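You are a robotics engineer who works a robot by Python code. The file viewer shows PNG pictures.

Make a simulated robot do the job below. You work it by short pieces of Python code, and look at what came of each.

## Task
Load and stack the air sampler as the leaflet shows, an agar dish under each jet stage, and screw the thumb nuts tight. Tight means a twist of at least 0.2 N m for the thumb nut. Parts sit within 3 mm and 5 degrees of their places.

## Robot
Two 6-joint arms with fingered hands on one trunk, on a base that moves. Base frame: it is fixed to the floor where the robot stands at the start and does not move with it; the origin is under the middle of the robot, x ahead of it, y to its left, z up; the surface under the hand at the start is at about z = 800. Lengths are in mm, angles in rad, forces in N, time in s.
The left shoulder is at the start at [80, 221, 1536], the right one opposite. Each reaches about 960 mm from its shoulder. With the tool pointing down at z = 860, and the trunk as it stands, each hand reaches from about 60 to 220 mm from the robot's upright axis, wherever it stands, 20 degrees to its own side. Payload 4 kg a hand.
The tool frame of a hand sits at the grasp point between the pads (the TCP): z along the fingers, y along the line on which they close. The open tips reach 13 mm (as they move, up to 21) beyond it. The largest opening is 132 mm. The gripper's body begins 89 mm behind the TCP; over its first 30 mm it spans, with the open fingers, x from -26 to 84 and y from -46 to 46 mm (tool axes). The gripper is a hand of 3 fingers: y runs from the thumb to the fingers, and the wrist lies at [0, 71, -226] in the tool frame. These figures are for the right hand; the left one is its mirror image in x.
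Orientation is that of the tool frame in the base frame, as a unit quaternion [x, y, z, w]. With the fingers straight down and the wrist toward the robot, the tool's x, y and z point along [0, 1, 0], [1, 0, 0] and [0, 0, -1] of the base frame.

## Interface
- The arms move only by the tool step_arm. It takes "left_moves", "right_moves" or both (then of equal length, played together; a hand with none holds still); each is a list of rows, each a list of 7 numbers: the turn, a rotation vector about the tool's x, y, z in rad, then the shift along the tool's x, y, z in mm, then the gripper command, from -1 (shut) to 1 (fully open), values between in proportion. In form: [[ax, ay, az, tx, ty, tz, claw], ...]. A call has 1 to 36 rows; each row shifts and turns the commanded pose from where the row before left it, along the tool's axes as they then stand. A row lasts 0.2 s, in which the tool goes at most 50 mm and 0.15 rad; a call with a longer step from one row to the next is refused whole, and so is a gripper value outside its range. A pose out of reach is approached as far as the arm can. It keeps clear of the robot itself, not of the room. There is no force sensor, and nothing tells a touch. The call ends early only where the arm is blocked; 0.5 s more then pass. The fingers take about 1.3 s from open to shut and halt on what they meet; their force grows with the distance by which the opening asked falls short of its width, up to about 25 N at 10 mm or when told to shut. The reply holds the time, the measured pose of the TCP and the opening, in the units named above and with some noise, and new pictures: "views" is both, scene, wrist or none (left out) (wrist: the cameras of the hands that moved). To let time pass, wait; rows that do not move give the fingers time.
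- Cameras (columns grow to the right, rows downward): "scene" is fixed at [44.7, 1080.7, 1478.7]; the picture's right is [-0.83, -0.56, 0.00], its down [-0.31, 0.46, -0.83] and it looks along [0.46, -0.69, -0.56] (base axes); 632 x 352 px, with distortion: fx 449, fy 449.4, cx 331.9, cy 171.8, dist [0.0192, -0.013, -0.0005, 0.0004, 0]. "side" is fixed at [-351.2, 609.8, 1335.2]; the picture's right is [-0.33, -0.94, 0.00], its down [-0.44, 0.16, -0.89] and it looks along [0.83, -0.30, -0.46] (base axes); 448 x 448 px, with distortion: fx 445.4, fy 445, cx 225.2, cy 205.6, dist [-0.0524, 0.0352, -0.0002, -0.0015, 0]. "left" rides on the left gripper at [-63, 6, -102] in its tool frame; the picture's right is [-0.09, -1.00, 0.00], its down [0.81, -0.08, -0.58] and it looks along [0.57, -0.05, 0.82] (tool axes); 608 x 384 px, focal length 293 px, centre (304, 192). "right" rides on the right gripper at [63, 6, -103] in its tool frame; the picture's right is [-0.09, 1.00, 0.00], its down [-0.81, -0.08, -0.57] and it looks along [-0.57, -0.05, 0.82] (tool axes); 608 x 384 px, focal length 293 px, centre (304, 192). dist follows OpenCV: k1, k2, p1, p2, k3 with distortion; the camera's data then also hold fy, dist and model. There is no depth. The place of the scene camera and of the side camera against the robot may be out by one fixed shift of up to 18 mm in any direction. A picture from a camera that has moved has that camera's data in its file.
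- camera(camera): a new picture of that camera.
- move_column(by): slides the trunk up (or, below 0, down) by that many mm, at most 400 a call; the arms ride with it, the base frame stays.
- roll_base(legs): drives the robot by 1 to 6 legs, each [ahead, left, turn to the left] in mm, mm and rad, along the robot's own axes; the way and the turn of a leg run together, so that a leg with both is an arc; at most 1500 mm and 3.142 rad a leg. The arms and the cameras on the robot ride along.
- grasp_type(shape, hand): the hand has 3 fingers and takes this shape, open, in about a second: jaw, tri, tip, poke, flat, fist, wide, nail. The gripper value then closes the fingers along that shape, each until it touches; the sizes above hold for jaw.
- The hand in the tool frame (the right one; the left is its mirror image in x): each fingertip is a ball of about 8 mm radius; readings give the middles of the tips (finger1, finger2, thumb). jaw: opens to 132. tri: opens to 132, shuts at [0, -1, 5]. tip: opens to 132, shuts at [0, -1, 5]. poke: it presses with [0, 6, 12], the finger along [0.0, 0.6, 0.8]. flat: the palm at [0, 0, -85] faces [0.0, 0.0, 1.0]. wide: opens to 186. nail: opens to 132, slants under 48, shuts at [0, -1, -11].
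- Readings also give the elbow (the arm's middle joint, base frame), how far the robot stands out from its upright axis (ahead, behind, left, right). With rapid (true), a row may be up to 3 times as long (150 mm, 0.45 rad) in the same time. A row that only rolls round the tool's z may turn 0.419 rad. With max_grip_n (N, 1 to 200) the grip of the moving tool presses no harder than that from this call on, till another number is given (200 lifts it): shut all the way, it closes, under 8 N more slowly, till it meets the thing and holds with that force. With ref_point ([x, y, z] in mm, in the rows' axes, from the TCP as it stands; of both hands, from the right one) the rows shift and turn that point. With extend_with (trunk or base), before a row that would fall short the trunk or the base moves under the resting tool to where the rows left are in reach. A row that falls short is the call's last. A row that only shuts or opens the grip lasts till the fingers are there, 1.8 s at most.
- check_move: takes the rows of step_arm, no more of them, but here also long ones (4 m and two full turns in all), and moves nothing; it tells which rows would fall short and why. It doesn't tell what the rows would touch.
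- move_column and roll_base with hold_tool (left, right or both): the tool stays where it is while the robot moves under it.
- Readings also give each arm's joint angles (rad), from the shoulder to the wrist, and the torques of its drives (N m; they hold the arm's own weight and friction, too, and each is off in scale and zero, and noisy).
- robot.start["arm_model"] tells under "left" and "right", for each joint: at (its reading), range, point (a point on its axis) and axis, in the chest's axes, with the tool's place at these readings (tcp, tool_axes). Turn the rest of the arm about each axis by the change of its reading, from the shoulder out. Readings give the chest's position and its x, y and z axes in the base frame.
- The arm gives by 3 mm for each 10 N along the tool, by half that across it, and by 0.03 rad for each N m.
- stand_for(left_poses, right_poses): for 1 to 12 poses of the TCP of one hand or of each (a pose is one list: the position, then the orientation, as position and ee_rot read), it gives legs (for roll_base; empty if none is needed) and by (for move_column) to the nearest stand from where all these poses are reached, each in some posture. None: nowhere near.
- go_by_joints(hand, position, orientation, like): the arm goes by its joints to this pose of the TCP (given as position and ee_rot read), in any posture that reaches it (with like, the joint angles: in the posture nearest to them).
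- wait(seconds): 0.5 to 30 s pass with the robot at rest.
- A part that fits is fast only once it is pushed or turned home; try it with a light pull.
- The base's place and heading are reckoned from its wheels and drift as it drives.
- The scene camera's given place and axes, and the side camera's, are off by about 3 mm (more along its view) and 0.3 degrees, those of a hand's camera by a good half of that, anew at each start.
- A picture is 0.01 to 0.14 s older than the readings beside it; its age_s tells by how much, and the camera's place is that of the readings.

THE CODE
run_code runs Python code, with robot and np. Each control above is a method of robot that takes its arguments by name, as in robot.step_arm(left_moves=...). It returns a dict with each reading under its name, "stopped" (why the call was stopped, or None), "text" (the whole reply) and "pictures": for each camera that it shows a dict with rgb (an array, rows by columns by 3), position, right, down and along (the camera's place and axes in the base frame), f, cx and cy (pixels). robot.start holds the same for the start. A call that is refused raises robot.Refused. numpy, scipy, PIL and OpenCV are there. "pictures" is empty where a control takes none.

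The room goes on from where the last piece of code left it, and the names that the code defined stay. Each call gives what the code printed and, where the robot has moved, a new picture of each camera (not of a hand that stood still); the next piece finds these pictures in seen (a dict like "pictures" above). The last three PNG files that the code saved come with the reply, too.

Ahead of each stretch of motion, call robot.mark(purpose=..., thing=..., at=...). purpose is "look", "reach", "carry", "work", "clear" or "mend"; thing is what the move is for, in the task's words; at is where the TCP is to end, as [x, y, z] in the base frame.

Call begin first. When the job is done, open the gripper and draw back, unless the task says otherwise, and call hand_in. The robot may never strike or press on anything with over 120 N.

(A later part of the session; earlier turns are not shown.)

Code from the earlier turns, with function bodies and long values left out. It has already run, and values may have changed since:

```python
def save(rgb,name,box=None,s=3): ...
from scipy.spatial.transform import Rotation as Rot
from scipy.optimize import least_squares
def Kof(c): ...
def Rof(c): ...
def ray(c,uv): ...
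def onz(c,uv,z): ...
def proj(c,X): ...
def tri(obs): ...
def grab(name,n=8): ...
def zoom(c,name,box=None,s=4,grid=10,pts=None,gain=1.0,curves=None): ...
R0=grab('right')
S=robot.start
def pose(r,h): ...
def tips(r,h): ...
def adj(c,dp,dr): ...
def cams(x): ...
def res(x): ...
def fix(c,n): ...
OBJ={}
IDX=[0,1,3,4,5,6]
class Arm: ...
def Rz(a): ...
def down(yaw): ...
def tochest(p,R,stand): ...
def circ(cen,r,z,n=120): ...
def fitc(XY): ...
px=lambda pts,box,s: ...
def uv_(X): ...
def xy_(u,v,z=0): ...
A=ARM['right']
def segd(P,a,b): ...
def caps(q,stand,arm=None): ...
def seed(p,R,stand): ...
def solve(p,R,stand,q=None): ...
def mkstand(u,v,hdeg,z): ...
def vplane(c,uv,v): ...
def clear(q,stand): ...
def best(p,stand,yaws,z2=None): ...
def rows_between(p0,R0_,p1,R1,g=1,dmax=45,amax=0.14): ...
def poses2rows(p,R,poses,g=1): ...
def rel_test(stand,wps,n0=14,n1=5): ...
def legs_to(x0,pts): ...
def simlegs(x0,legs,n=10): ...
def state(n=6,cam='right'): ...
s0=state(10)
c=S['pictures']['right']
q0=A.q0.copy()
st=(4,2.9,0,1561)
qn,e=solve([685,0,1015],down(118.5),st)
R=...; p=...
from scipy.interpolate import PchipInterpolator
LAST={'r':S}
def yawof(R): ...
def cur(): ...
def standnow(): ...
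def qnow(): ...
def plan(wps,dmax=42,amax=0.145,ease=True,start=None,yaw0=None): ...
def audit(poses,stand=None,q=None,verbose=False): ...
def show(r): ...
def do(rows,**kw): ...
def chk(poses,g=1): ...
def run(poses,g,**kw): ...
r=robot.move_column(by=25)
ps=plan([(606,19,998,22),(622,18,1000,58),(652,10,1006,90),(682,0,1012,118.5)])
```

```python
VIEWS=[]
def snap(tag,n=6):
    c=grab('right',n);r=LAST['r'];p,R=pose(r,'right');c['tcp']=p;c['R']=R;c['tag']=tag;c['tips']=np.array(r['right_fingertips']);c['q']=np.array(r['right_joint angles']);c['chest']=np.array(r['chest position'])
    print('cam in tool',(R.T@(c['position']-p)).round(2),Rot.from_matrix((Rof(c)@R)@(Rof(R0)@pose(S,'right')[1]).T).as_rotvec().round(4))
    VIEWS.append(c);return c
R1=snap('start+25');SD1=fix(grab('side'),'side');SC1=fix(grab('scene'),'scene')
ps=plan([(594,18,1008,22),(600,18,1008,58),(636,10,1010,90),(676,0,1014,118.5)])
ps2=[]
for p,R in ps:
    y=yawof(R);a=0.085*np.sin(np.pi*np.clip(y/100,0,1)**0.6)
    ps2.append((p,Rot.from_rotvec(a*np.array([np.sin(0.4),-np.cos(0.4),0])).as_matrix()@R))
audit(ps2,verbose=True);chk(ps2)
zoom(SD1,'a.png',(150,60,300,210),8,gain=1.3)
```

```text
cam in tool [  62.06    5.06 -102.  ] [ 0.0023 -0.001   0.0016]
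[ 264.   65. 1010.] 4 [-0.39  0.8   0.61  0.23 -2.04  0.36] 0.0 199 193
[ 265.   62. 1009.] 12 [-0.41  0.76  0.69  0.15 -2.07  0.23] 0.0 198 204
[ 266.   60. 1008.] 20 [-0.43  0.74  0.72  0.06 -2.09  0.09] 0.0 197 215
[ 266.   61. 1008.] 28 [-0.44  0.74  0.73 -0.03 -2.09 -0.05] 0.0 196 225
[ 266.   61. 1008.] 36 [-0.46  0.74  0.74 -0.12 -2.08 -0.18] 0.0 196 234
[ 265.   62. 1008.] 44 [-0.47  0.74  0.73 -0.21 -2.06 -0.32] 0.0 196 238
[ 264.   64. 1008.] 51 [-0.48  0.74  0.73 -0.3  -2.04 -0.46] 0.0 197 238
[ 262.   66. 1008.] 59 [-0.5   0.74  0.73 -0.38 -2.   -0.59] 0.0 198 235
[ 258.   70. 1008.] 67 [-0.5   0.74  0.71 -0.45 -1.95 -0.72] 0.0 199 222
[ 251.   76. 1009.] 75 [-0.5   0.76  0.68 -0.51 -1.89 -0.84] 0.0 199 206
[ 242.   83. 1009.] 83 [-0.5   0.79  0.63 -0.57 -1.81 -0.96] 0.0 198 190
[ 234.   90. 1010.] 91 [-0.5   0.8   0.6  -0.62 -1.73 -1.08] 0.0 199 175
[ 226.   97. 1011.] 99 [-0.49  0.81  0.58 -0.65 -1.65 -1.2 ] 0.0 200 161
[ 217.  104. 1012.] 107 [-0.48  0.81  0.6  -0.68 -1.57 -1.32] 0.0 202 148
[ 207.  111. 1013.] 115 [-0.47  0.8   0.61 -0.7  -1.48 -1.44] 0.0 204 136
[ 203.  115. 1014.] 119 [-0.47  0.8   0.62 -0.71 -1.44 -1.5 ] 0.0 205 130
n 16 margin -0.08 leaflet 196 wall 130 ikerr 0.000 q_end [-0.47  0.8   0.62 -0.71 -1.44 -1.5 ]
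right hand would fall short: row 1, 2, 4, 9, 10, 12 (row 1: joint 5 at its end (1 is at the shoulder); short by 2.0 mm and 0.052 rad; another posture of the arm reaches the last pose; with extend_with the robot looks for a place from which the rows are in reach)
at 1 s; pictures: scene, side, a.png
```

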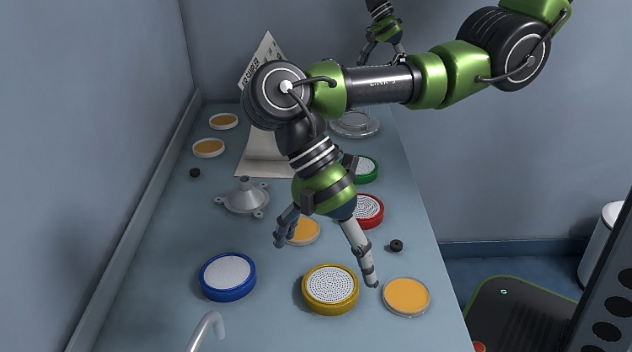

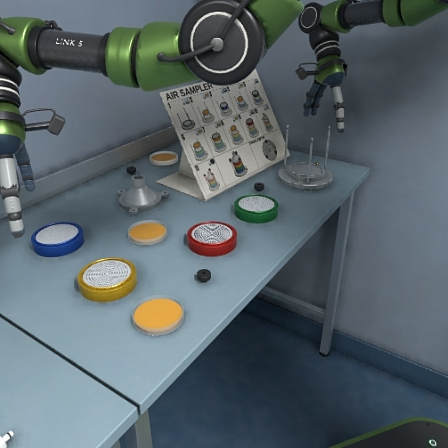

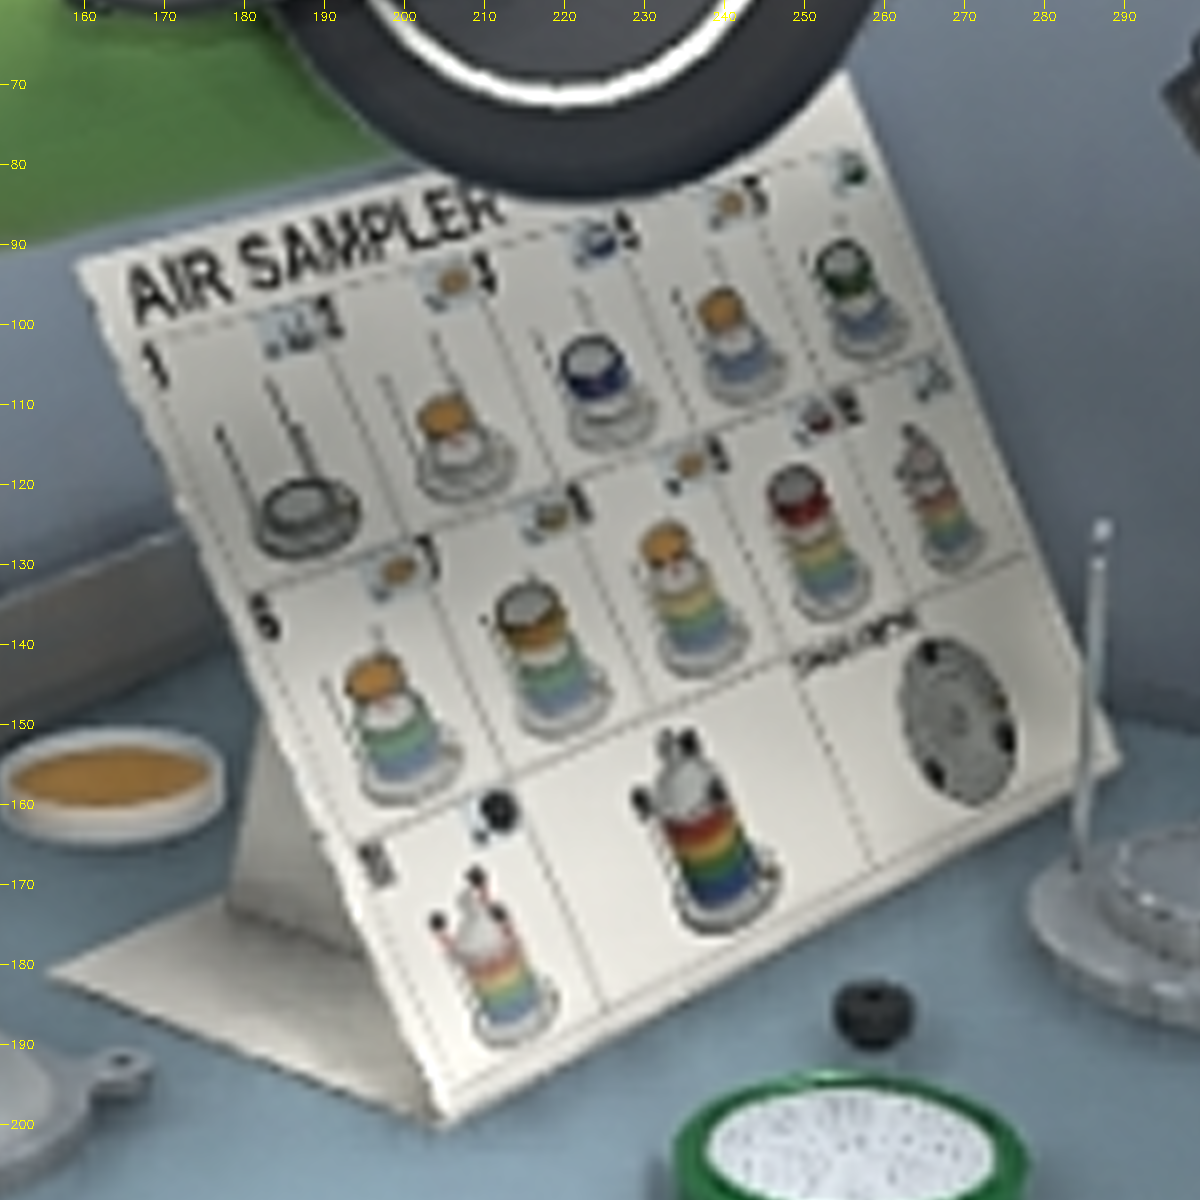

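```python
st=standnow();cp=np.array([st[0],st[1],st[3]]);q=qnow();qe,_=solve([676,0,1014],down(118.5),st);q0=q.copy()
off=cur()[0]-(A.fk(q0)[0]+cp);ps=[];n=17
w=np.ones(n);w[0]=w[-1]=.5;T=np.cumsum(w)/w.sum()
for t in T:
    qa=q0+(qe-q0)*t;qa[2]+=0.02*np.sin(np.pi*t);qa[1]-=0.02*np.sin(np.pi*t)
    Rt=down(118.5*t)
    f=lambda x:Rot.from_matrix(Rt@A.fk(np.r_[qa[:3],x])[1].T).as_rotvec()
    x=least_squares(f,q[3:]).x;q=np.r_[qa[:3],x];qq=q.copy();qq[4]=max(qq[4],-1.965)
    p,R=A.fk(qq);ps.append((p+cp+off*(1-t),R))
    print(ps[-1][0].round(),R[:,2].round(2),qq.round(2),round((ps[-1][0]+R@[0,-75,13])[2]))
chk(ps)
rows=poses2rows(*cur(),ps);print(np.linalg.norm(np.array(rows)[:,:3],axis=1).round(3))
```

```text
[ 615.   22. 1006.] [ 0.07  0.02 -1.  ] [-0.39  0.85  0.53  0.23 -1.96  0.36] 988
[ 619.   17. 1004.] [ 0.1   0.04 -0.99] [-0.39  0.84  0.54  0.14 -1.96  0.22] 983
[ 622.   12. 1002.] [ 0.11  0.04 -0.99] [-0.4   0.83  0.55  0.05 -1.96  0.08] 980
[ 624.    7. 1001.] [ 0.11  0.05 -0.99] [-0.4   0.83  0.56 -0.04 -1.96 -0.06] 979
[6.250e+02 1.000e+00 1.001e+03] [ 0.1   0.05 -0.99] [-0.41  0.82  0.57 -0.13 -1.96 -0.2 ] 979
[ 624.   -6. 1001.] [ 0.08  0.04 -1.  ] [-0.41  0.82  0.58 -0.22 -1.96 -0.33] 982
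[ 623.  -12. 1003.] [ 0.06  0.03 -1.  ] [-0.42  0.81  0.58 -0.3  -1.96 -0.47] 985
[ 620.  -18. 1005.] [ 0.02  0.01 -1.  ] [-0.42  0.81  0.59 -0.38 -1.96 -0.6 ] 990
[ 620.  -23. 1007.] [-0. -0. -1.] [-0.43  0.8   0.6  -0.44 -1.95 -0.72] 994
[ 627.  -24. 1007.] [-0. -0. -1.] [-0.43  0.8   0.6  -0.51 -1.89 -0.84] 994
[ 634.  -23. 1008.] [-0. -0. -1.] [-0.44  0.8   0.61 -0.56 -1.84 -0.95] 995
[ 641.  -22. 1008.] [-0. -0. -1.] [-0.44  0.8   0.61 -0.6  -1.77 -1.06] 995
[ 649.  -19. 1010.] [-0. -0. -1.] [-0.45  0.8   0.61 -0.64 -1.7  -1.16] 997
[ 657.  -15. 1011.] [-0. -0. -1.] [-0.45  0.8   0.62 -0.67 -1.63 -1.26] 998
[ 665.  -10. 1012.] [ 0. -0. -1.] [-0.46  0.8   0.62 -0.69 -1.55 -1.35] 999
[ 672.   -4. 1013.] [ 0. -0. -1.] [-0.46  0.8   0.62 -0.7  -1.48 -1.45] 1000
[ 676.   -0. 1014.] [ 0.  0. -1.] [-0.47  0.8   0.62 -0.71 -1.44 -1.5 ] 1001
every row is in reach
[0.091 0.135 0.138 0.14  0.139 0.136 0.132 0.126 0.122 0.129 0.129 0.129
 0.129 0.129 0.129 0.129 0.065]
at 1 s; pictures: scene, side
```

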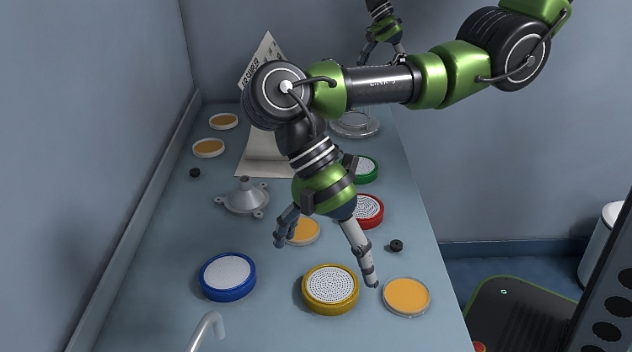

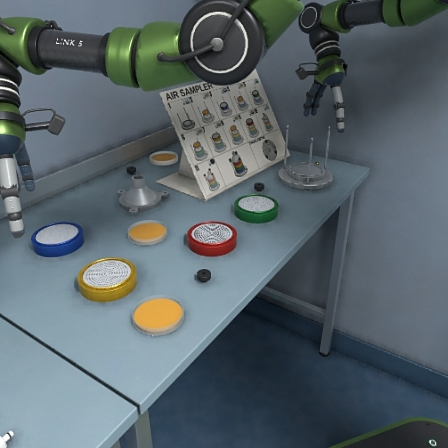

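```python
r=run(ps,0.66)
R2=snap('turned');SD2=fix(grab('side'),'side');SC2=fix(grab('scene'),'scene')
zoom(R2,'a.png',None,2.3,50,gain=1.2)
```

```text
t 5.9 stop None p [ 6.7360e+02 -1.0000e-01  1.0158e+03] yaw 118.24 z [-0.001   0.0039 -1.    ] w 109.3 tips [[12.0, 63.3, 4.4], [-11.3, 62.9, 4.9], [0.4, -63.1, 4.4]] 
 q [-0.466, 0.766, 0.0, 0.7, -0.7, -1.47, -1.524] tq [0.02, 23.15, 1.86, 7.43, -0.26, -0.12, 0.01] chest [4.7, 2.8, 1560.9]
cam in tool [  64.78    4.7  -100.45] [-0.0006  0.0016  0.0035]
at 6 s; pictures: scene, right, side, a.png
```

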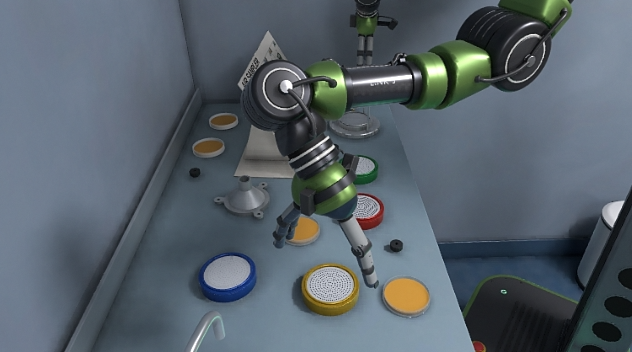

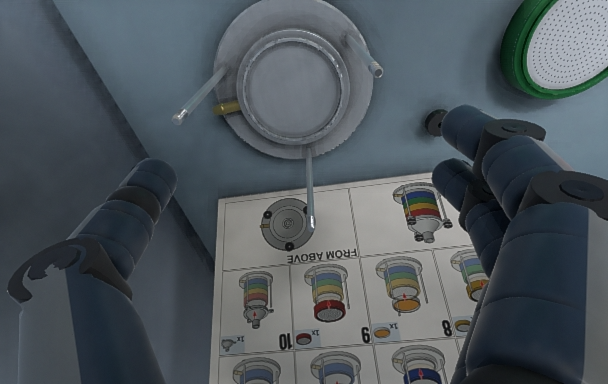

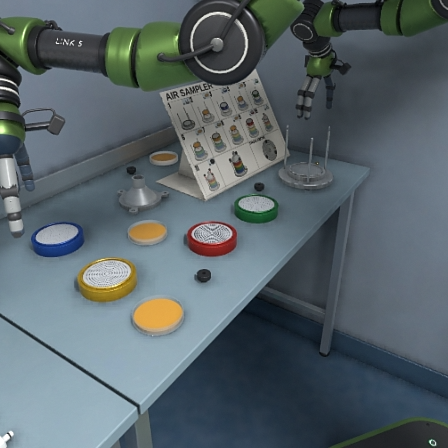

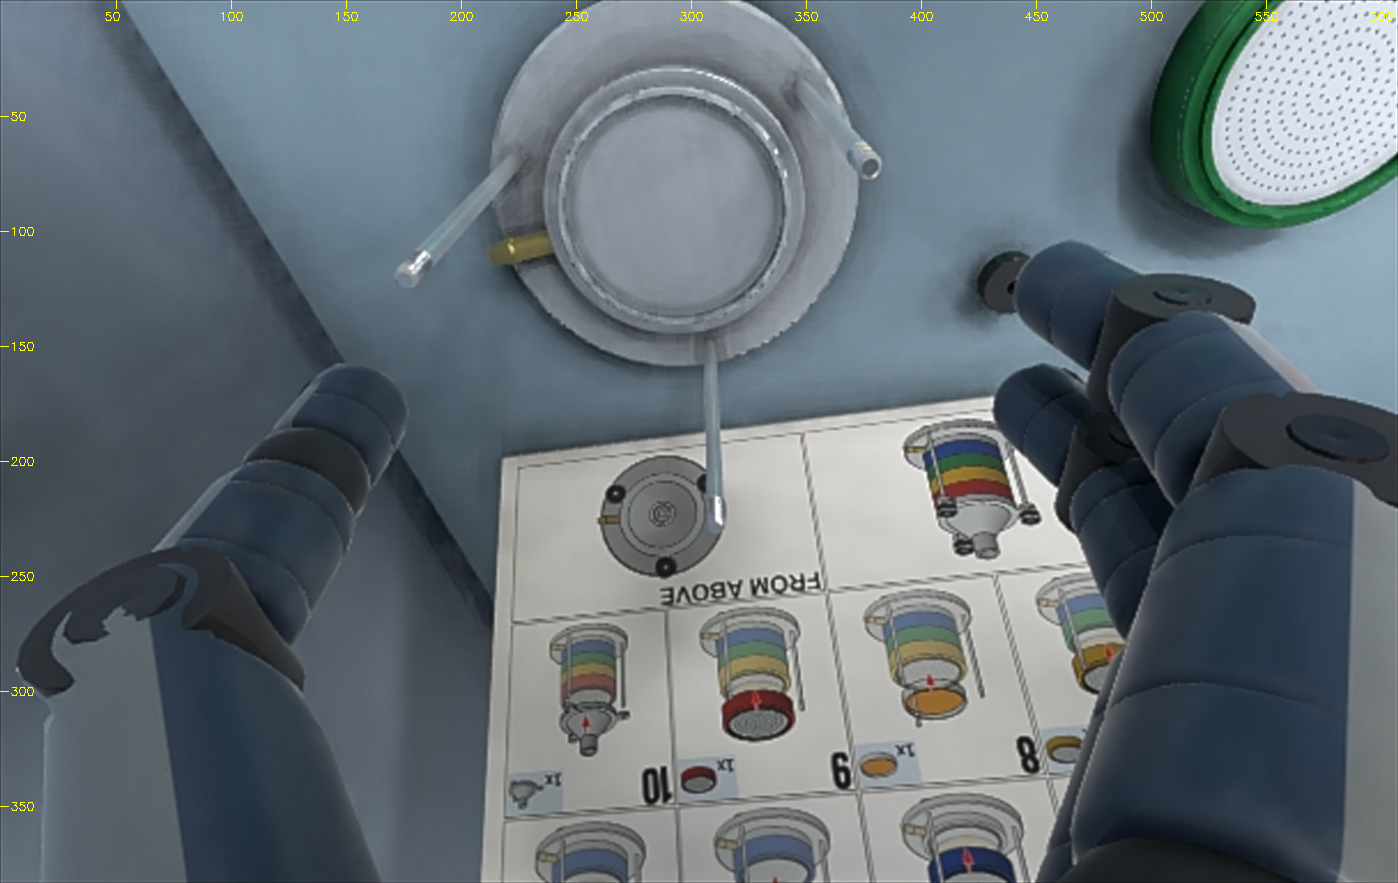

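```python
print(r['text'])
zoom(R2,'a.png',(160,0,400,240),5,20,gain=1.2)
zoom(R1,'b.png',(310,0,608,240),4.5,20,gain=1.2)
c=dict(R2);c['rgb']=R2['rgb'][::-1,::-1].copy();zoom(c,'c.png',(120,0,400,220),5,0,gain=1.4)
```

```text
time: 5.9
left_position: [314.0, 717.6, 1026.9]
left_ee_rot: [0.707, 0.707, -0.001, 0.0]
left_width: 131.6
left_shape: jaw
left_fingertips: [[-12.3, 73.5, 5.4], [11.9, 74.5, 5.8], [0.7, -74.2, 3.6]]
left_joint angles: [1.021, 0.572, 0.0, 1.077, -0.639, -1.977, -1.182]
left_joint torques: [-0.81, 16.54, 0.29, 9.2, -0.25, -0.25, -0.02]
left_elbow: [203.5, 423.5, 1269.6]
right_position: [673.6, -0.1, 1015.8]
right_ee_rot: [-0.244, 0.97, 0.002, 0.0]
right_width: 109.3
right_shape: jaw
right_fingertips: [[12.0, 63.3, 4.4], [-11.3, 62.9, 4.9], [0.4, -63.1, 4.4]]
right_joint angles: [-0.466, 0.766, 0.0, 0.7, -0.7, -1.47, -1.524]
right_joint torques: [0.02, 23.15, 1.86, 7.43, -0.26, -0.12, 0.01]
right_elbow: [340.4, -92.6, 1316.9]
right joints allow a turn about the tool's z of: [0.175, -1.222]
trunk travel left (down, up): [-814.0, 26.0]
robot x, y, heading: [1.2, 3.4, -0.003]
stands out: [720.0, 290.0, 769.0, 314.0]
chest position: [4.7, 2.8, 1560.9]
chest axes: [[1.0, 0.0, -0.0027], [0.0, 1.0, -0.0021], [0.0027, 0.0021, 1.0]]
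at 6 s; pictures: a.png, b.png, c.png
```

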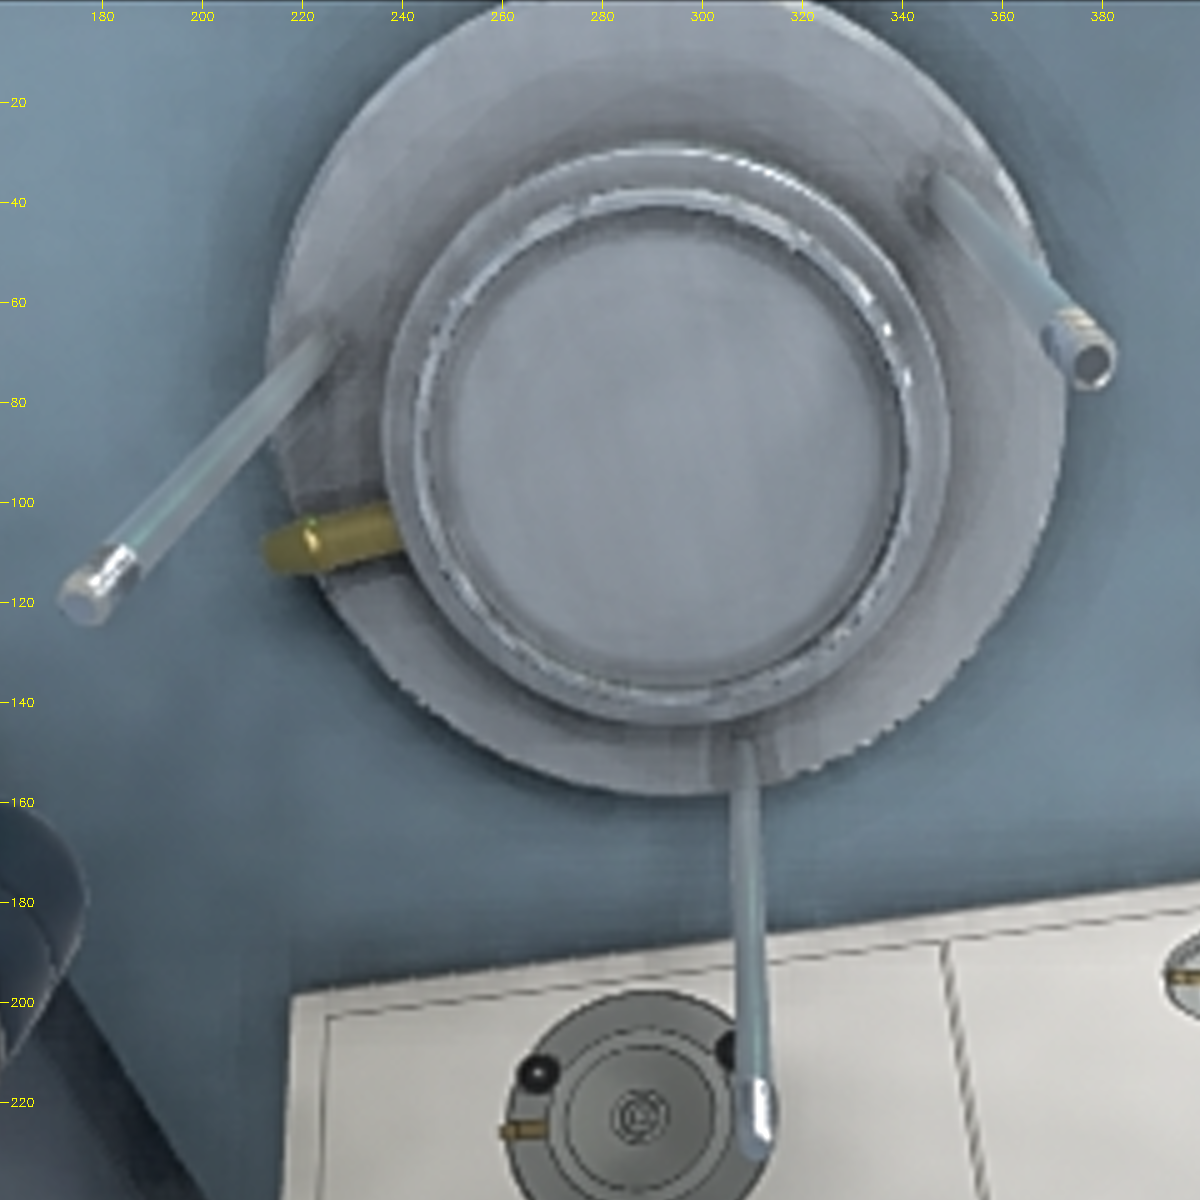

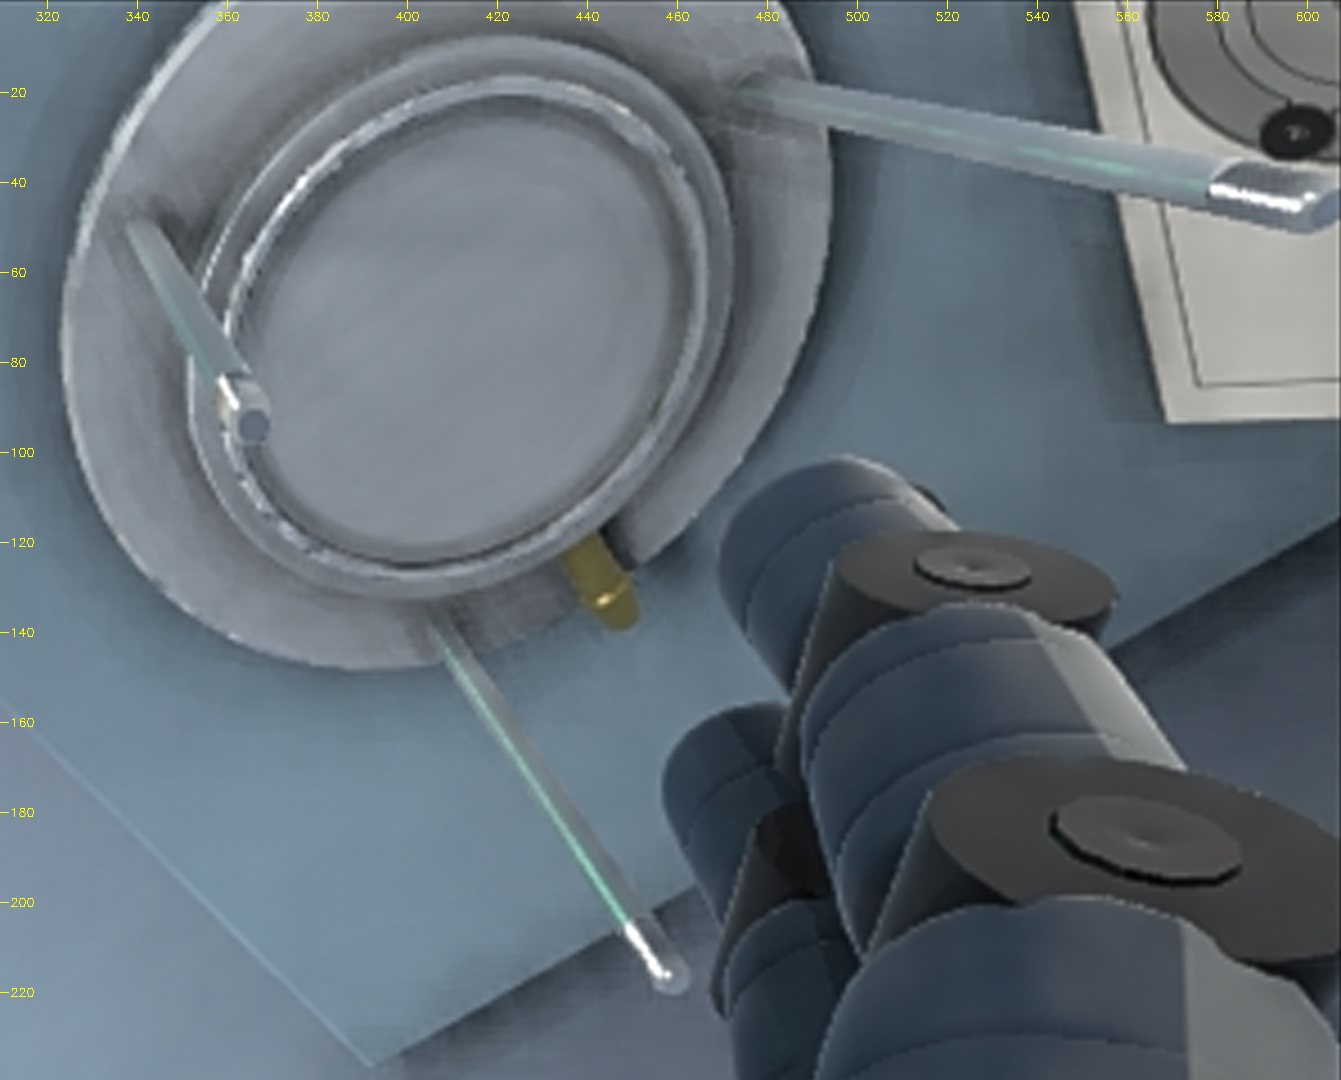

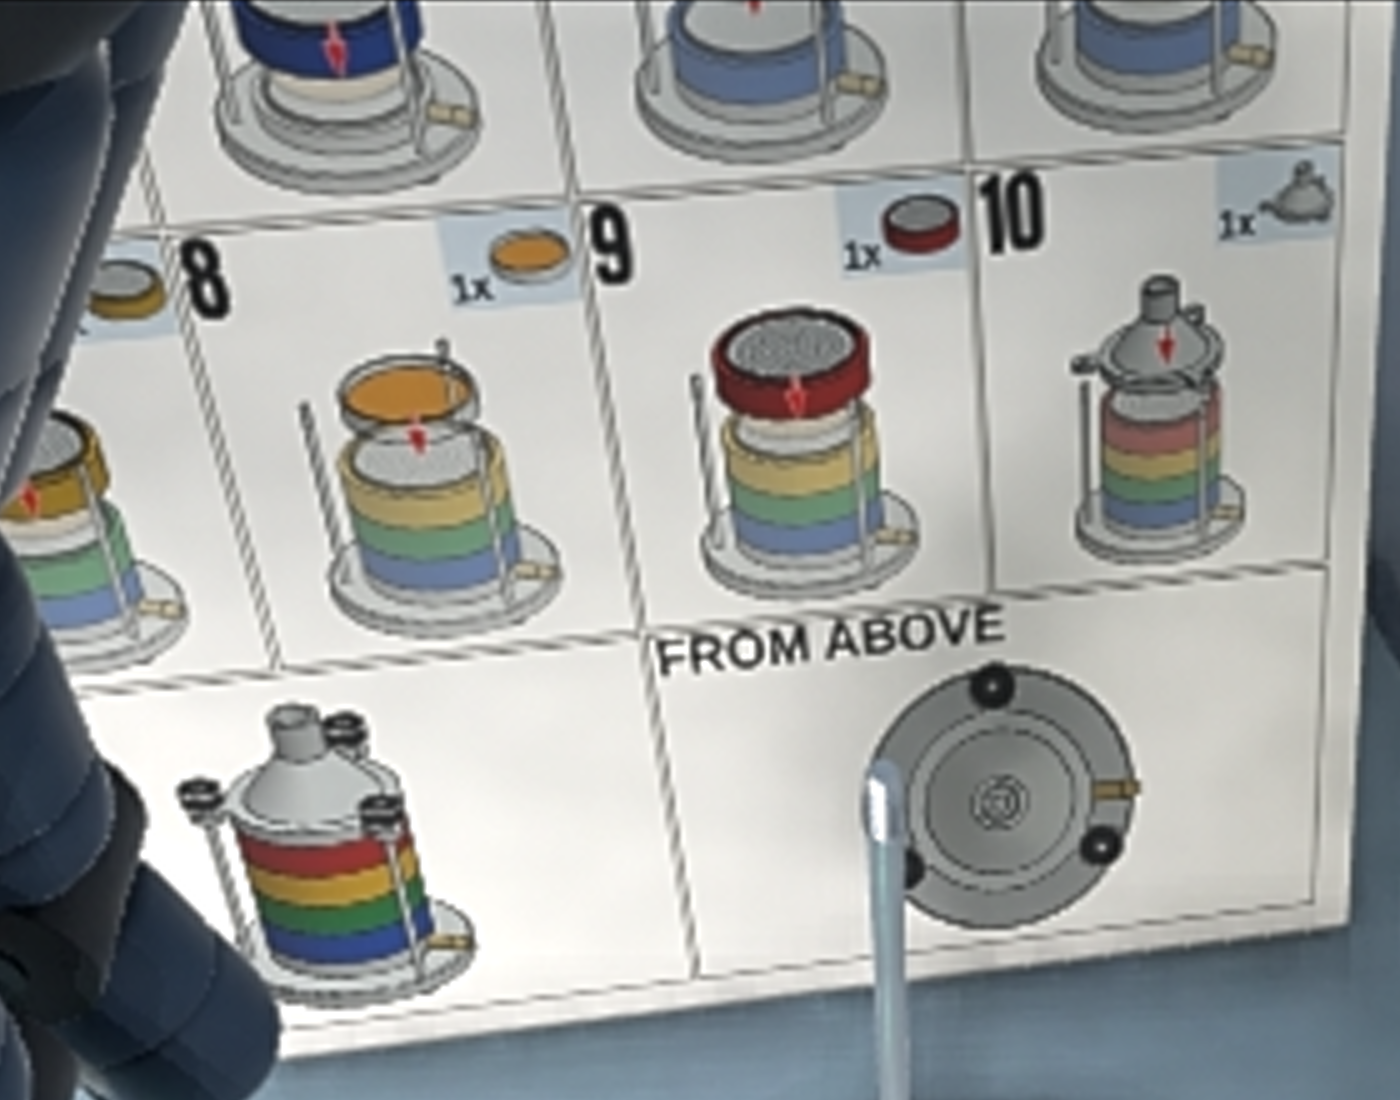

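```python
from scipy.ndimage import map_coordinates,gaussian_filter
for c in (R0,R1,R2): print(c['position'],Rof(c).round(4).tolist())
def fkw(r):
    p,R=A.fk(np.array(r['right_joint angles'])[IDX]);ax=np.array(r['chest axes']).T
    return np.array(r['chest position'])+ax@p,ax@R
print(fkw(S)[0],fkw(r)[0],fkw(r)[1][:,2])
print(tri([(R2,(378.0,71.8)),(R1,(365.9,94.0)),(R0,(374.6,109.4))]))
print(tri([(R2,(176.3,119.3)),(R1,(458.7,217))]))
print(tri([(R2,(310.6,227.8)),(R1,(606,45))]))
print('leaf corner',tri([(R2,(218,198.8)),(R1,(568.7,93.5)),(R0,(587.3,101.3))]))
print('brass',tri([(R2,(222,107.7)),(R1,(445.5,132)),(R0,(454.7,143))]))
def edges(c,X,rad=2.5,sign=0,chan=None,sig=0.6,minmag=2):
    """sub-pixel edge points near the projection of the closed curve X; sign +1: brighter outside"""
    img=np.asarray(c['rgb'],float);g=img.mean(2) if chan is None else img@np.array(chan,float)
    g=gaussian_filter(g,sig);uv=proj(c,X);t=np.roll(uv,-1,0)-np.roll(uv,1,0);n=np.c_[t[:,1],-t[:,0]];n/=np.linalg.norm(n,axis=1)[:,None]
    if ((uv-uv.mean(0))*n).sum()<0:n=-n
    s=np.arange(-rad-.5,rad+.51,.125);P=uv[:,None]+s[None,:,None]*n[:,None]
    v=map_coordinates(g,[P[...,1],P[...,0]],order=3,mode='nearest');d=(v[:,8:]-v[:,:-8]);ss=s[4:-4]
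    d=np.abs(d) if sign==0 else d*sign
    k=d.argmax(1);ok=(k>0)&(k<len(ss)-1)&(d.max(1)>minmag)&(uv[:,0]>3)&(uv[:,0]<img.shape[1]-4)&(uv[:,1]>3)&(uv[:,1]<img.shape[0]-4)
    return (uv+ss[k][:,None]*n),ok
def fitring(cs,cen,r,z,free='xyrz',rads=(3,1.5),mask=None,**kw):
    x=np.array([cen[0],cen[1],r,z],float);fi=[i for i,k in enumerate('xyrz') if k in free]
    for rad in rads:
        E=[]
        for c in cs:
            e,ok=edges(c,circ(x,x[2],x[3],180),rad,**kw)
            if mask is not None: ok&=mask(c,e,np.arange(180)*2.)
            E.append(e[ok])
        def f(y):
            xx=x.copy();xx[fi]=y
            return np.concatenate([np.hypot(*(onz(c,e,xx[3])[:,:2]-xx[:2]).T)-xx[2] for c,e in zip(cs,E)])
        s=least_squares(f,x[fi],loss='cauchy',f_scale=0.25);x[fi]=s.x
    return x.round(2),round(float(np.median(np.abs(s.fun))),2),E
for nm,(rr,z,sg) in {'flange':(78,822,-1),'ped':(54.5,835,-1),'lipin':(46,838,1)}.items():
    x,e,E=fitring([R0,R1,R2],(694.7,4),rr,z,sign=sg,rads=(4,2,1.2));print(nm,x,e,[len(a) for a in E])
    for c in (R0,R1,R2): print('   ',fitring([c],x,x[2],x[3],'xyr',sign=sg)[:2])
```

```text
[ 605.1   81.4 1088. ] [[0.9957, -0.0931, -0.0011], [-0.0756, -0.8141, 0.5757], [-0.0544, -0.5732, -0.8176]]
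[ 606.1   80.9 1112.6] [[0.9958, -0.0913, -0.0011], [-0.0738, -0.813, 0.5776], [-0.0536, -0.5752, -0.8162]]
[ 614.4  -27.  1116.2] [[-0.3908, 0.9204, 0.0009], [0.7536, 0.3194, 0.5746], [0.5285, 0.2252, -0.8185]]
[597.22341796  16.71772331 986.85494228] [ 671.33880111   -2.62667986 1017.88714564] [ 0.00138219  0.00289887 -1.00000069]
(array([635.52747245,  26.92406379, 942.81573031]), [array([-1. ,  2.4]), array([-2. , -0.2]), array([-0.5,  0.6])])
(array([708.93118474, -73.56847333, 941.11923417]), [array([-0.4,  1.9]), array([-1.7, -0.2])])
(array([760.25022901,  40.49027289, 940.88335504]), [array([-0.4,  2.4]), array([-5.1,  0.4])])
leaf corner (array([885.02773022, -42.25964597, 788.05410627]), [array([-0.1,  0.7]), array([-0.7,  0. ]), array([-0.6,  0.1])])
brass (array([747.44214937, -65.50688879, 810.46081986]), [array([-0.3,  2. ]), array([-1.6,  0.3]), array([-0.5, -0.2])])
flange [ 7.0071e+02 -6.4000e-01  8.3140e+01  8.0395e+02] 0.27 [108, 118, 53]
    (array([ 7.0044e+02, -5.9000e-01,  8.3210e+01,  8.0395e+02]), 0.15)
    (array([701.11,  -0.89,  82.94, 803.95]), 0.14)
    (array([699.27,  -3.05,  82.43, 803.95]), 0.14)
ped [696.38   2.85  54.73 829.99] 0.2 [171, 139, 54]
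    (array([696.27,   2.91,  54.74, 829.99]), 0.11)
    (array([697.36,   2.18,  54.71, 829.99]), 0.1)
    (array([697.08,   1.89,  53.56, 829.99]), 0.37)
lipin [697.46   1.78  46.54 830.52] 0.34 [155, 154, 41]
    (array([697.04,   1.92,  46.32, 830.52]), 0.19)
    (array([697.91,   1.31,  46.35, 830.52]), 0.29)
    (array([696.59,  -3.47,  46.23, 830.52]), 0.17)
at 6 s; pictures: none, as the robot has not moved
```

```python
sC=mkstand(606,-16,47.5,1561)
legs=legs_to([1.2,3.4,-0.003],[[92,52,np.radians(24)],sC[:3]]);print(legs)
q=qnow()
for x in simlegs([1.2,3.4,-0.003],legs)[::4]:
    q,e=solve(cur()[0],down(118.5),(*x,1561),q);print(q.round(2),round(e,3),uv_(Rz(x[2])@[315,713,990]+[x[0],x[1],0]))
robot.mark(purpose='reach',thing='agar dish',at=[1064,214,818])
r=robot.roll_base(legs=legs,hold_tool='right');LAST['r']=r;print(r['text'])
R3=snap('after drive');SD3=fix(grab('side'),'side');SC3=fix(grab('scene'),'scene')
zoom(R3,'a.png',(160,0,400,240),5,20,gain=1.2)
```

```text
[[99.6142988510325, 29.022691456603294, 0.4218790204786391], [305.8873313360598, 17.22248388391819, 0.41015237421866746]]
[-0.47  0.81  0.61 -0.71 -1.43 -1.5 ] 0.0 [989. 260. 990.]
[-0.31  0.47  1.19 -0.7  -1.63 -1.65] 0.0 [1087.  227.  990.]
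[-0.13  0.24  1.54 -0.71 -1.71 -1.74] 0.0 [1177.  177.  990.]
[ 0.09 -0.08  1.92 -0.71 -1.73 -1.82] 0.0 [1248.  155.  990.]
[ 0.49 -0.49  2.25 -0.66 -1.52 -1.94] 0.0 [1306.  164.  990.]
[ 1.57 -0.71  2.36 -0.26 -0.99 -2.74] 0.0 [1364.  164.  990.]
time: 13.1
left_position: [74.9, 894.5, 1027.8]
left_ee_rot: [0.472, 0.881, -0.001, 0.0]
left_width: 131.6
left_shape: jaw
left_fingertips: [[-12.3, 73.5, 5.4], [11.9, 74.5, 5.8], [0.7, -74.2, 3.6]]
left_joint angles: [1.019, 0.578, 0.0, 1.065, -0.637, -1.974, -1.176]
left_joint torques: [-1.12, 17.1, 0.38, 8.67, -0.27, -0.18, -0.02]
left_elbow: [145.6, 585.9, 1266.9]
right_position: [674.2, -7.3, 1017.4]
right_ee_rot: [-0.239, 0.971, 0.0, 0.002]
right_width: 109.3
right_shape: jaw
right_fingertips: [[12.0, 63.3, 4.4], [-11.3, 62.9, 4.9], [0.4, -63.1, 4.4]]
right_joint angles: [0.314, -0.342, 0.0, 2.164, -0.679, -1.63, -1.888]
right_joint torques: [-0.81, 3.97, 1.17, 6.82, -0.47, -0.11, 0.1]
right_elbow: [311.9, -38.9, 1196.5]
trunk travel left (down, up): [-813.0, 27.0]
robot x, y, heading: [212.1, 125.5, 0.589]
stands out: [449.0, 290.0, 769.0, 445.0]
chest position: [211.4, 127.0, 1560.9]
chest axes: [[0.8318, 0.5551, -0.0009], [-0.5551, 0.8318, -0.0012], [0.0, 0.0015, 1.0]]
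cut short: leg 2
cam in tool [  63.27    4.02 -101.55] [ 0.0011 -0.0025 -0.0005]
at 13 s; pictures: scene, right, left, side, a.png
```

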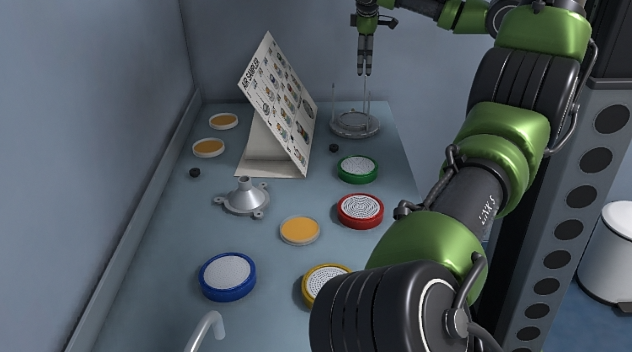

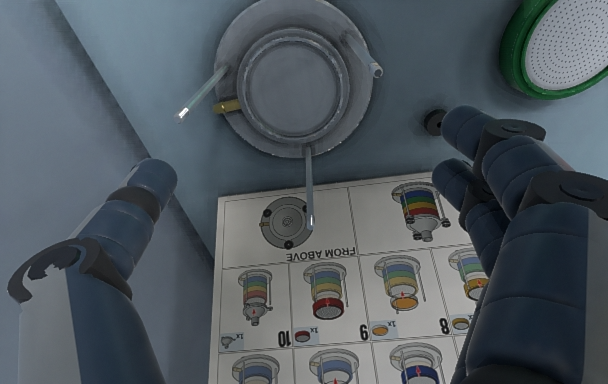

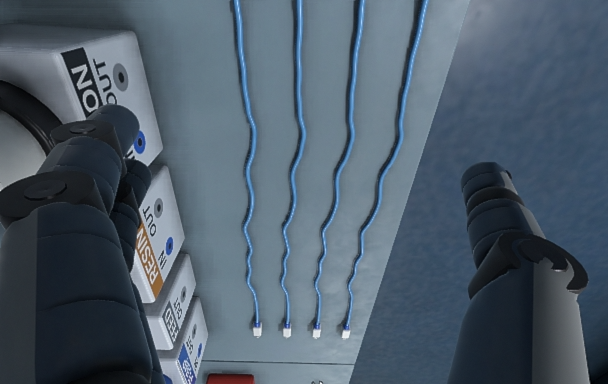

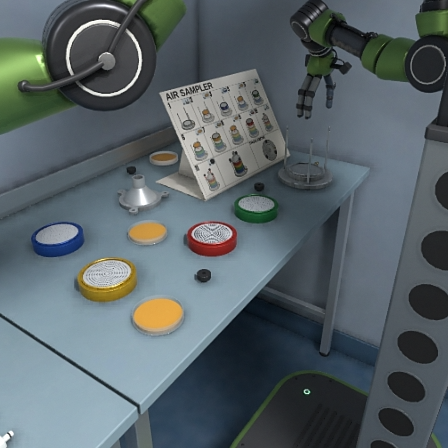

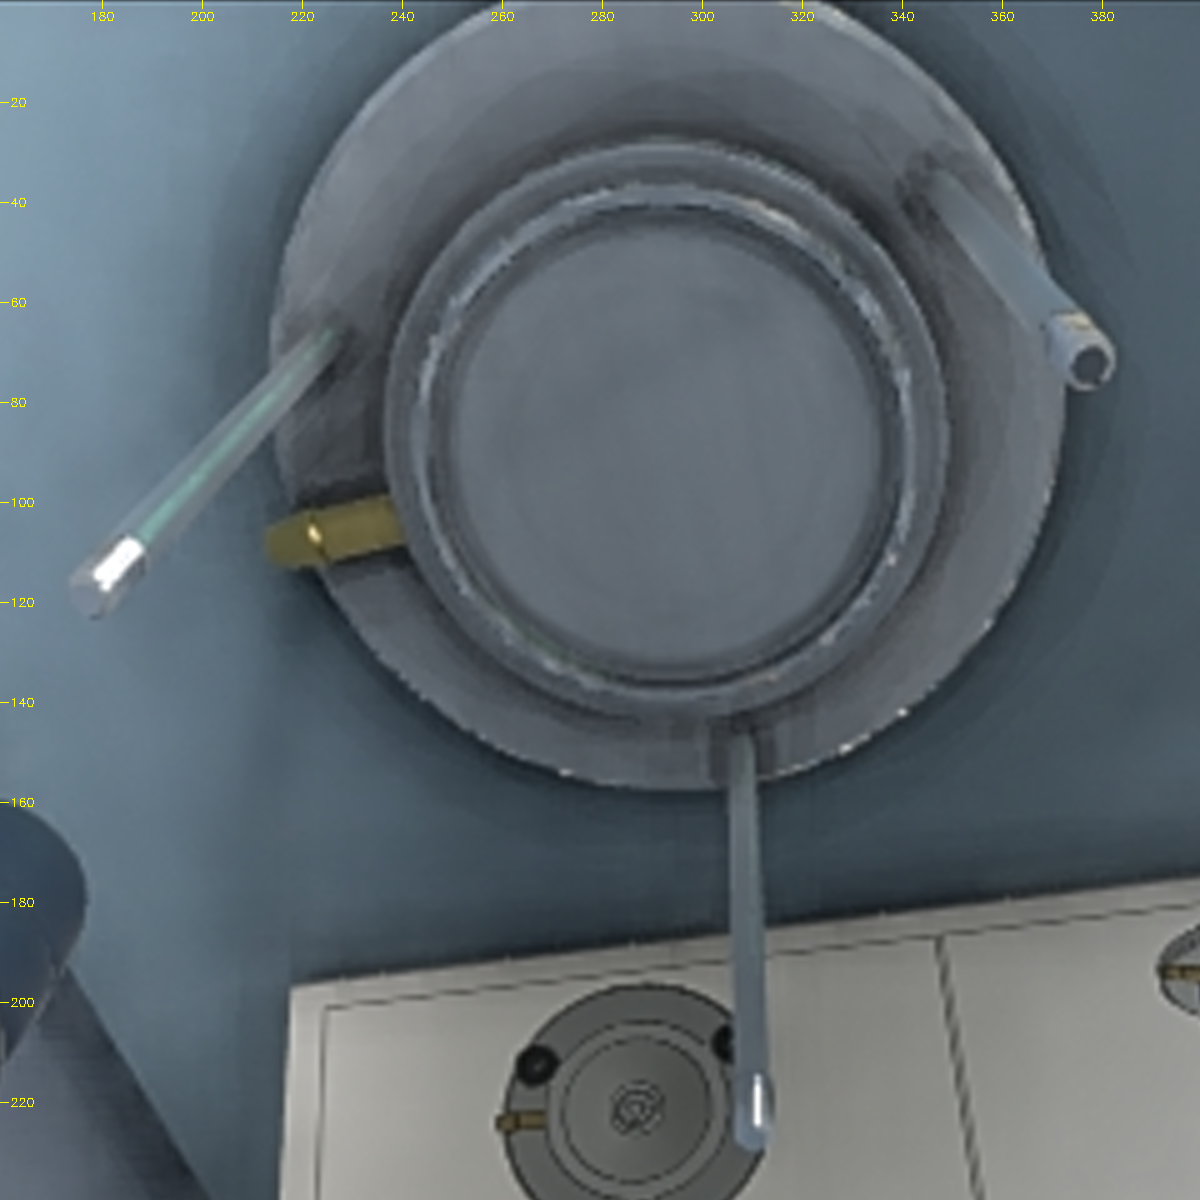

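```python
print(r['stopped'],[k for k in r.keys()],r.get('cut short'))
x0=r['robot x, y, heading'];legs=legs_to(x0,[sC[:3]]);print(legs,uv_([*x0[:2],0]))
q=qnow();poses=[];p0,Rr=cur()
for x in simlegs(x0,legs)[1:]:
    q,e=solve(p0,Rr,(*x,1561),q);print(q.round(2),round(e,3))
    pc,Rc=tochest(p0,Rr,(*x,1561));poses.append((Rz(x0[2])@pc+[x0[0],x0[1],1561],Rz(x0[2])@Rc))
chk(poses)
```

```text
None ['stopped', 'text', 'time', 'left_position', 'left_ee_rot', 'left_width', 'left_shape', 'left_fingertips', 'left_joint angles', 'left_joint torques', 'left_elbow', 'right_position', 'right_ee_rot', 'right_width', 'right_shape', 'right_fingertips', 'right_joint angles', 'right_joint torques', 'right_elbow', 'trunk travel left (down, up)', 'robot x, y, heading', 'stands out', 'chest position', 'chest axes', 'cut short', 'pictures'] leg 2
[[165.48834264629343, 13.67602623098735, 0.2400313946973066]] [ 582. -180.    0.]
[ 0.36 -0.4   2.2  -0.68 -1.6  -1.89] 0.0
[ 0.44 -0.45  2.24 -0.67 -1.56 -1.92] 0.0
[ 0.52 -0.5   2.27 -0.65 -1.5  -1.96] 0.0
[ 0.63 -0.55  2.3  -0.63 -1.44 -2.01] 0.0
[ 0.75 -0.6   2.32 -0.61 -1.36 -2.07] 0.0
[ 0.89 -0.64  2.34 -0.57 -1.28 -2.16] 0.0
[ 1.05 -0.67  2.35 -0.52 -1.2  -2.27] 0.0
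[ 1.23 -0.69  2.36 -0.45 -1.11 -2.41] 0.0
[ 1.41 -0.7   2.36 -0.35 -1.05 -2.58] 0.0
[ 1.6  -0.69  2.36 -0.24 -1.   -2.77] 0.0
right hand would fall short: row 2, 3, 4, 5, 6, 7, 8, 9, 10 (row 2: the arm would meet the robot's body; short by 4.0 mm and 0.0 rad; another posture of the arm reaches the last pose; with extend_with the robot looks for a place from which the rows are in reach)
at 13 s; pictures: scene, side
```

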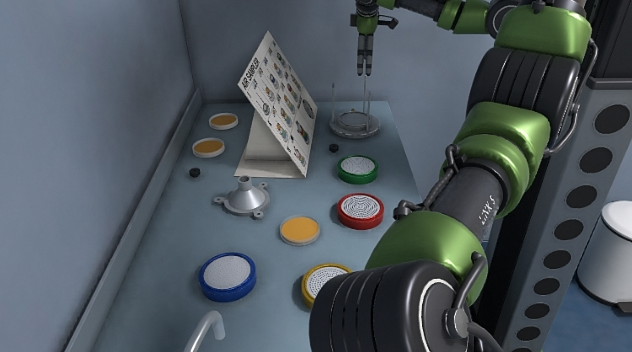

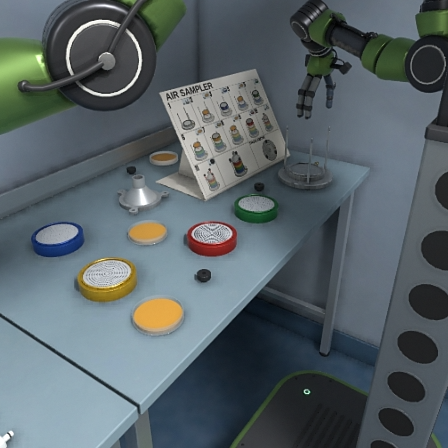

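```python
sC=mkstand(590,-6,43,1561);x0=LAST['r']['robot x, y, heading'];legs=legs_to(x0,[sC[:3]]);print(legs)
for z in (1530,1545,1560):
    print(z,best([*OBJ['dish4'][:2],816],(*sC[:3],z),range(100,140,6)))
pe=xy_(230,520,1118);ye=130
pc,Rc=tochest(pe,down(ye),sC);ppre=Rz(x0[2])@pc+[x0[0],x0[1],1561];ypre=yawof(Rz(x0[2])@Rc);print(uv_(ppre),ypre)
p0=cur()[0];mid=p0+(ppre-p0)*[.35,.35,.6]
ps=plan([(*mid,119),(*ppre,ypre)]);audit(ps,verbose=True);chk(ps)
qe,_=solve(pe,down(ye),sC)
print([tuple(int(v) for v in clear(qe,(*x,1561))) for x in simlegs(x0,legs)])
```

```text
[[174.2312888977091, 3.883255927351859, 0.16149157835756178]]
1530 [(100, 0.44, 28, 25), (106, 0.53, 18, 31), (112, 0.61, 9, 38), (118, 0.67, 2, 46), (124, 0.73, -3, 53), (130, 0.78, -8, 60), (136, 0.82, -13, 62)]
1545 [(106, 0.28, 40, 31), (112, 0.44, 25, 38), (118, 0.53, 15, 46), (124, 0.61, 7, 53), (130, 0.67, 1, 60), (136, 0.72, -4, 62)]
1560 [(118, 0.27, 36, 46), (124, 0.43, 22, 53), (130, 0.52, 13, 60), (136, 0.59, 6, 62)]
[ 142.  281. 1118.] 120.74721413320549
[ 194.  120. 1031.] 118 [ 0.3  -0.3   2.17 -0.69 -1.68 -1.92] 0.0 208 122
[ 187.  143. 1057.] 118 [ 0.3  -0.22  2.18 -0.7  -1.75 -1.98] 0.0 200 114
[ 178.  170. 1078.] 119 [ 0.29 -0.12  2.16 -0.7  -1.8  -2.03] 0.0 187 105
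[ 168.  200. 1094.] 120 [ 0.29 -0.02  2.1  -0.71 -1.83 -2.07] 0.0 168 95
[ 158.  232. 1107.] 120 [ 0.29  0.07  2.03 -0.71 -1.84 -2.09] 0.0 146 85
[ 147.  265. 1116.] 121 [ 0.28  0.17  1.94 -0.71 -1.84 -2.09] 0.0 121 74
[ 142.  281. 1118.] 121 [ 0.28  0.21  1.89 -0.71 -1.84 -2.09] 0.0 107 69
n 7 margin 0.16 leaflet 108 wall 70 ikerr 0.000 q_end [ 0.28  0.21  1.89 -0.71 -1.84 -2.09]
every row is in reach
[(107, 69), (88, 76), (69, 83), (51, 91), (36, 99), (26, 108), (25, 117), (31, 126), (44, 136), (60, 116), (77, 94)]
at 13 s; pictures: scene, side
```

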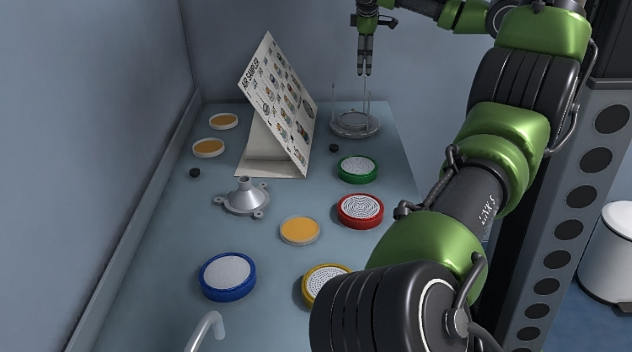

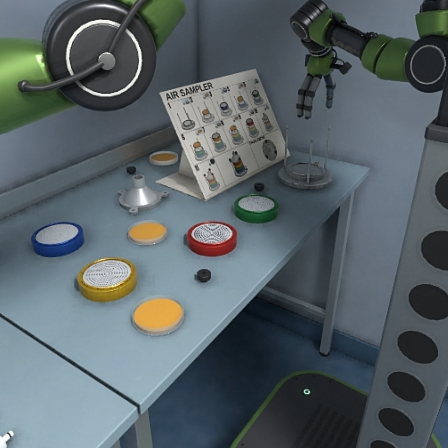

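```python
sC=mkstand(598,-22,49,1561);legs=legs_to(x0,[sC[:3]]);print(legs)
for z in (1545,1560,1575):
    print(z,best([*OBJ['dish3'][:2],816],(*sC[:3],z),range(100,140,6)))
pe=xy_(304,540,1122);ye=130
pc,Rc=tochest(pe,down(ye),sC);ppre=Rz(x0[2])@pc+[x0[0],x0[1],1561];ypre=yawof(Rz(x0[2])@Rc);print(uv_(ppre),ypre)
p0=cur()[0];mid=p0+(ppre-p0)*[.35,.35,.6]
ps=plan([(*mid,117),(*ppre,ypre)]);audit(ps);chk(ps)
qe,_=solve(pe,down(ye),sC)
print([tuple(int(v) for v in clear(qe,(*x,1561))) for x in simlegs(x0,legs)])
print([uv_(Rz(x[2])@[383,713,1233]+[x[0],x[1],0]).tolist() for x in simlegs(x0,legs)[::2]])
robot.mark(purpose='reach',thing='agar dish',at=[float(v) for v in (*OBJ['dish3'][:2],816)])
r=run(ps,0.66)
R4=snap('over leaflet')
```

```text
[[159.1326666733941, 3.9736486521912724, 0.2662113334772215]]
1545 [(100, 0.45, 31, 5), (106, 0.53, 22, 12), (112, 0.6, 14, 19), (118, 0.67, 7, 26), (124, 0.72, 1, 34), (130, 0.77, -4, 41), (136, 0.82, -9, 43)]
1560 [(106, 0.26, 45, 12), (112, 0.43, 30, 19), (118, 0.52, 20, 26), (124, 0.59, 12, 34), (130, 0.66, 5, 41), (136, 0.71, 0, 43)]
1575 [(124, 0.4, 27, 34), (130, 0.5, 17, 41), (136, 0.58, 10, 43)]
[ 150.  285. 1122.] 114.74721413320549
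n 7 margin 0.09 leaflet 101 wall 79 ikerr 0.000 q_end [ 0.26  0.24  1.87 -0.75 -1.91 -2.01]
every row is in reach
[(100, 79), (80, 90), (61, 103), (44, 116), (33, 131), (28, 145), (32, 161), (43, 141), (57, 118), (73, 96), (89, 74)]
[[1272.0, 243.0, 1233.0], [1293.0, 237.0, 1233.0], [1314.0, 231.0, 1233.0], [1335.0, 223.0, 1233.0], [1355.0, 214.0, 1233.0], [1375.0, 204.0, 1233.0]]
t 15.8 stop None p [ 845.6   60.6 1119.8] yaw 114.96 z [-0.0043  0.0011 -1.    ] w 109.3 tips [[12.0, 63.3, 4.4], [-11.3, 62.9, 4.9], [0.4, -63.1, 4.4]] 
 q [0.269, 0.232, 0.0, 1.874, -0.74, -1.906, -2.014] tq [-0.81, 13.8, 0.68, 6.52, -0.35, 0.41, 0.09] chest [212.8, 127.8, 1560.1]
cam in tool [  63.84    6.56 -102.26] [0.0013 0.0005 0.0021]
at 16 s; pictures: scene, right, side
```

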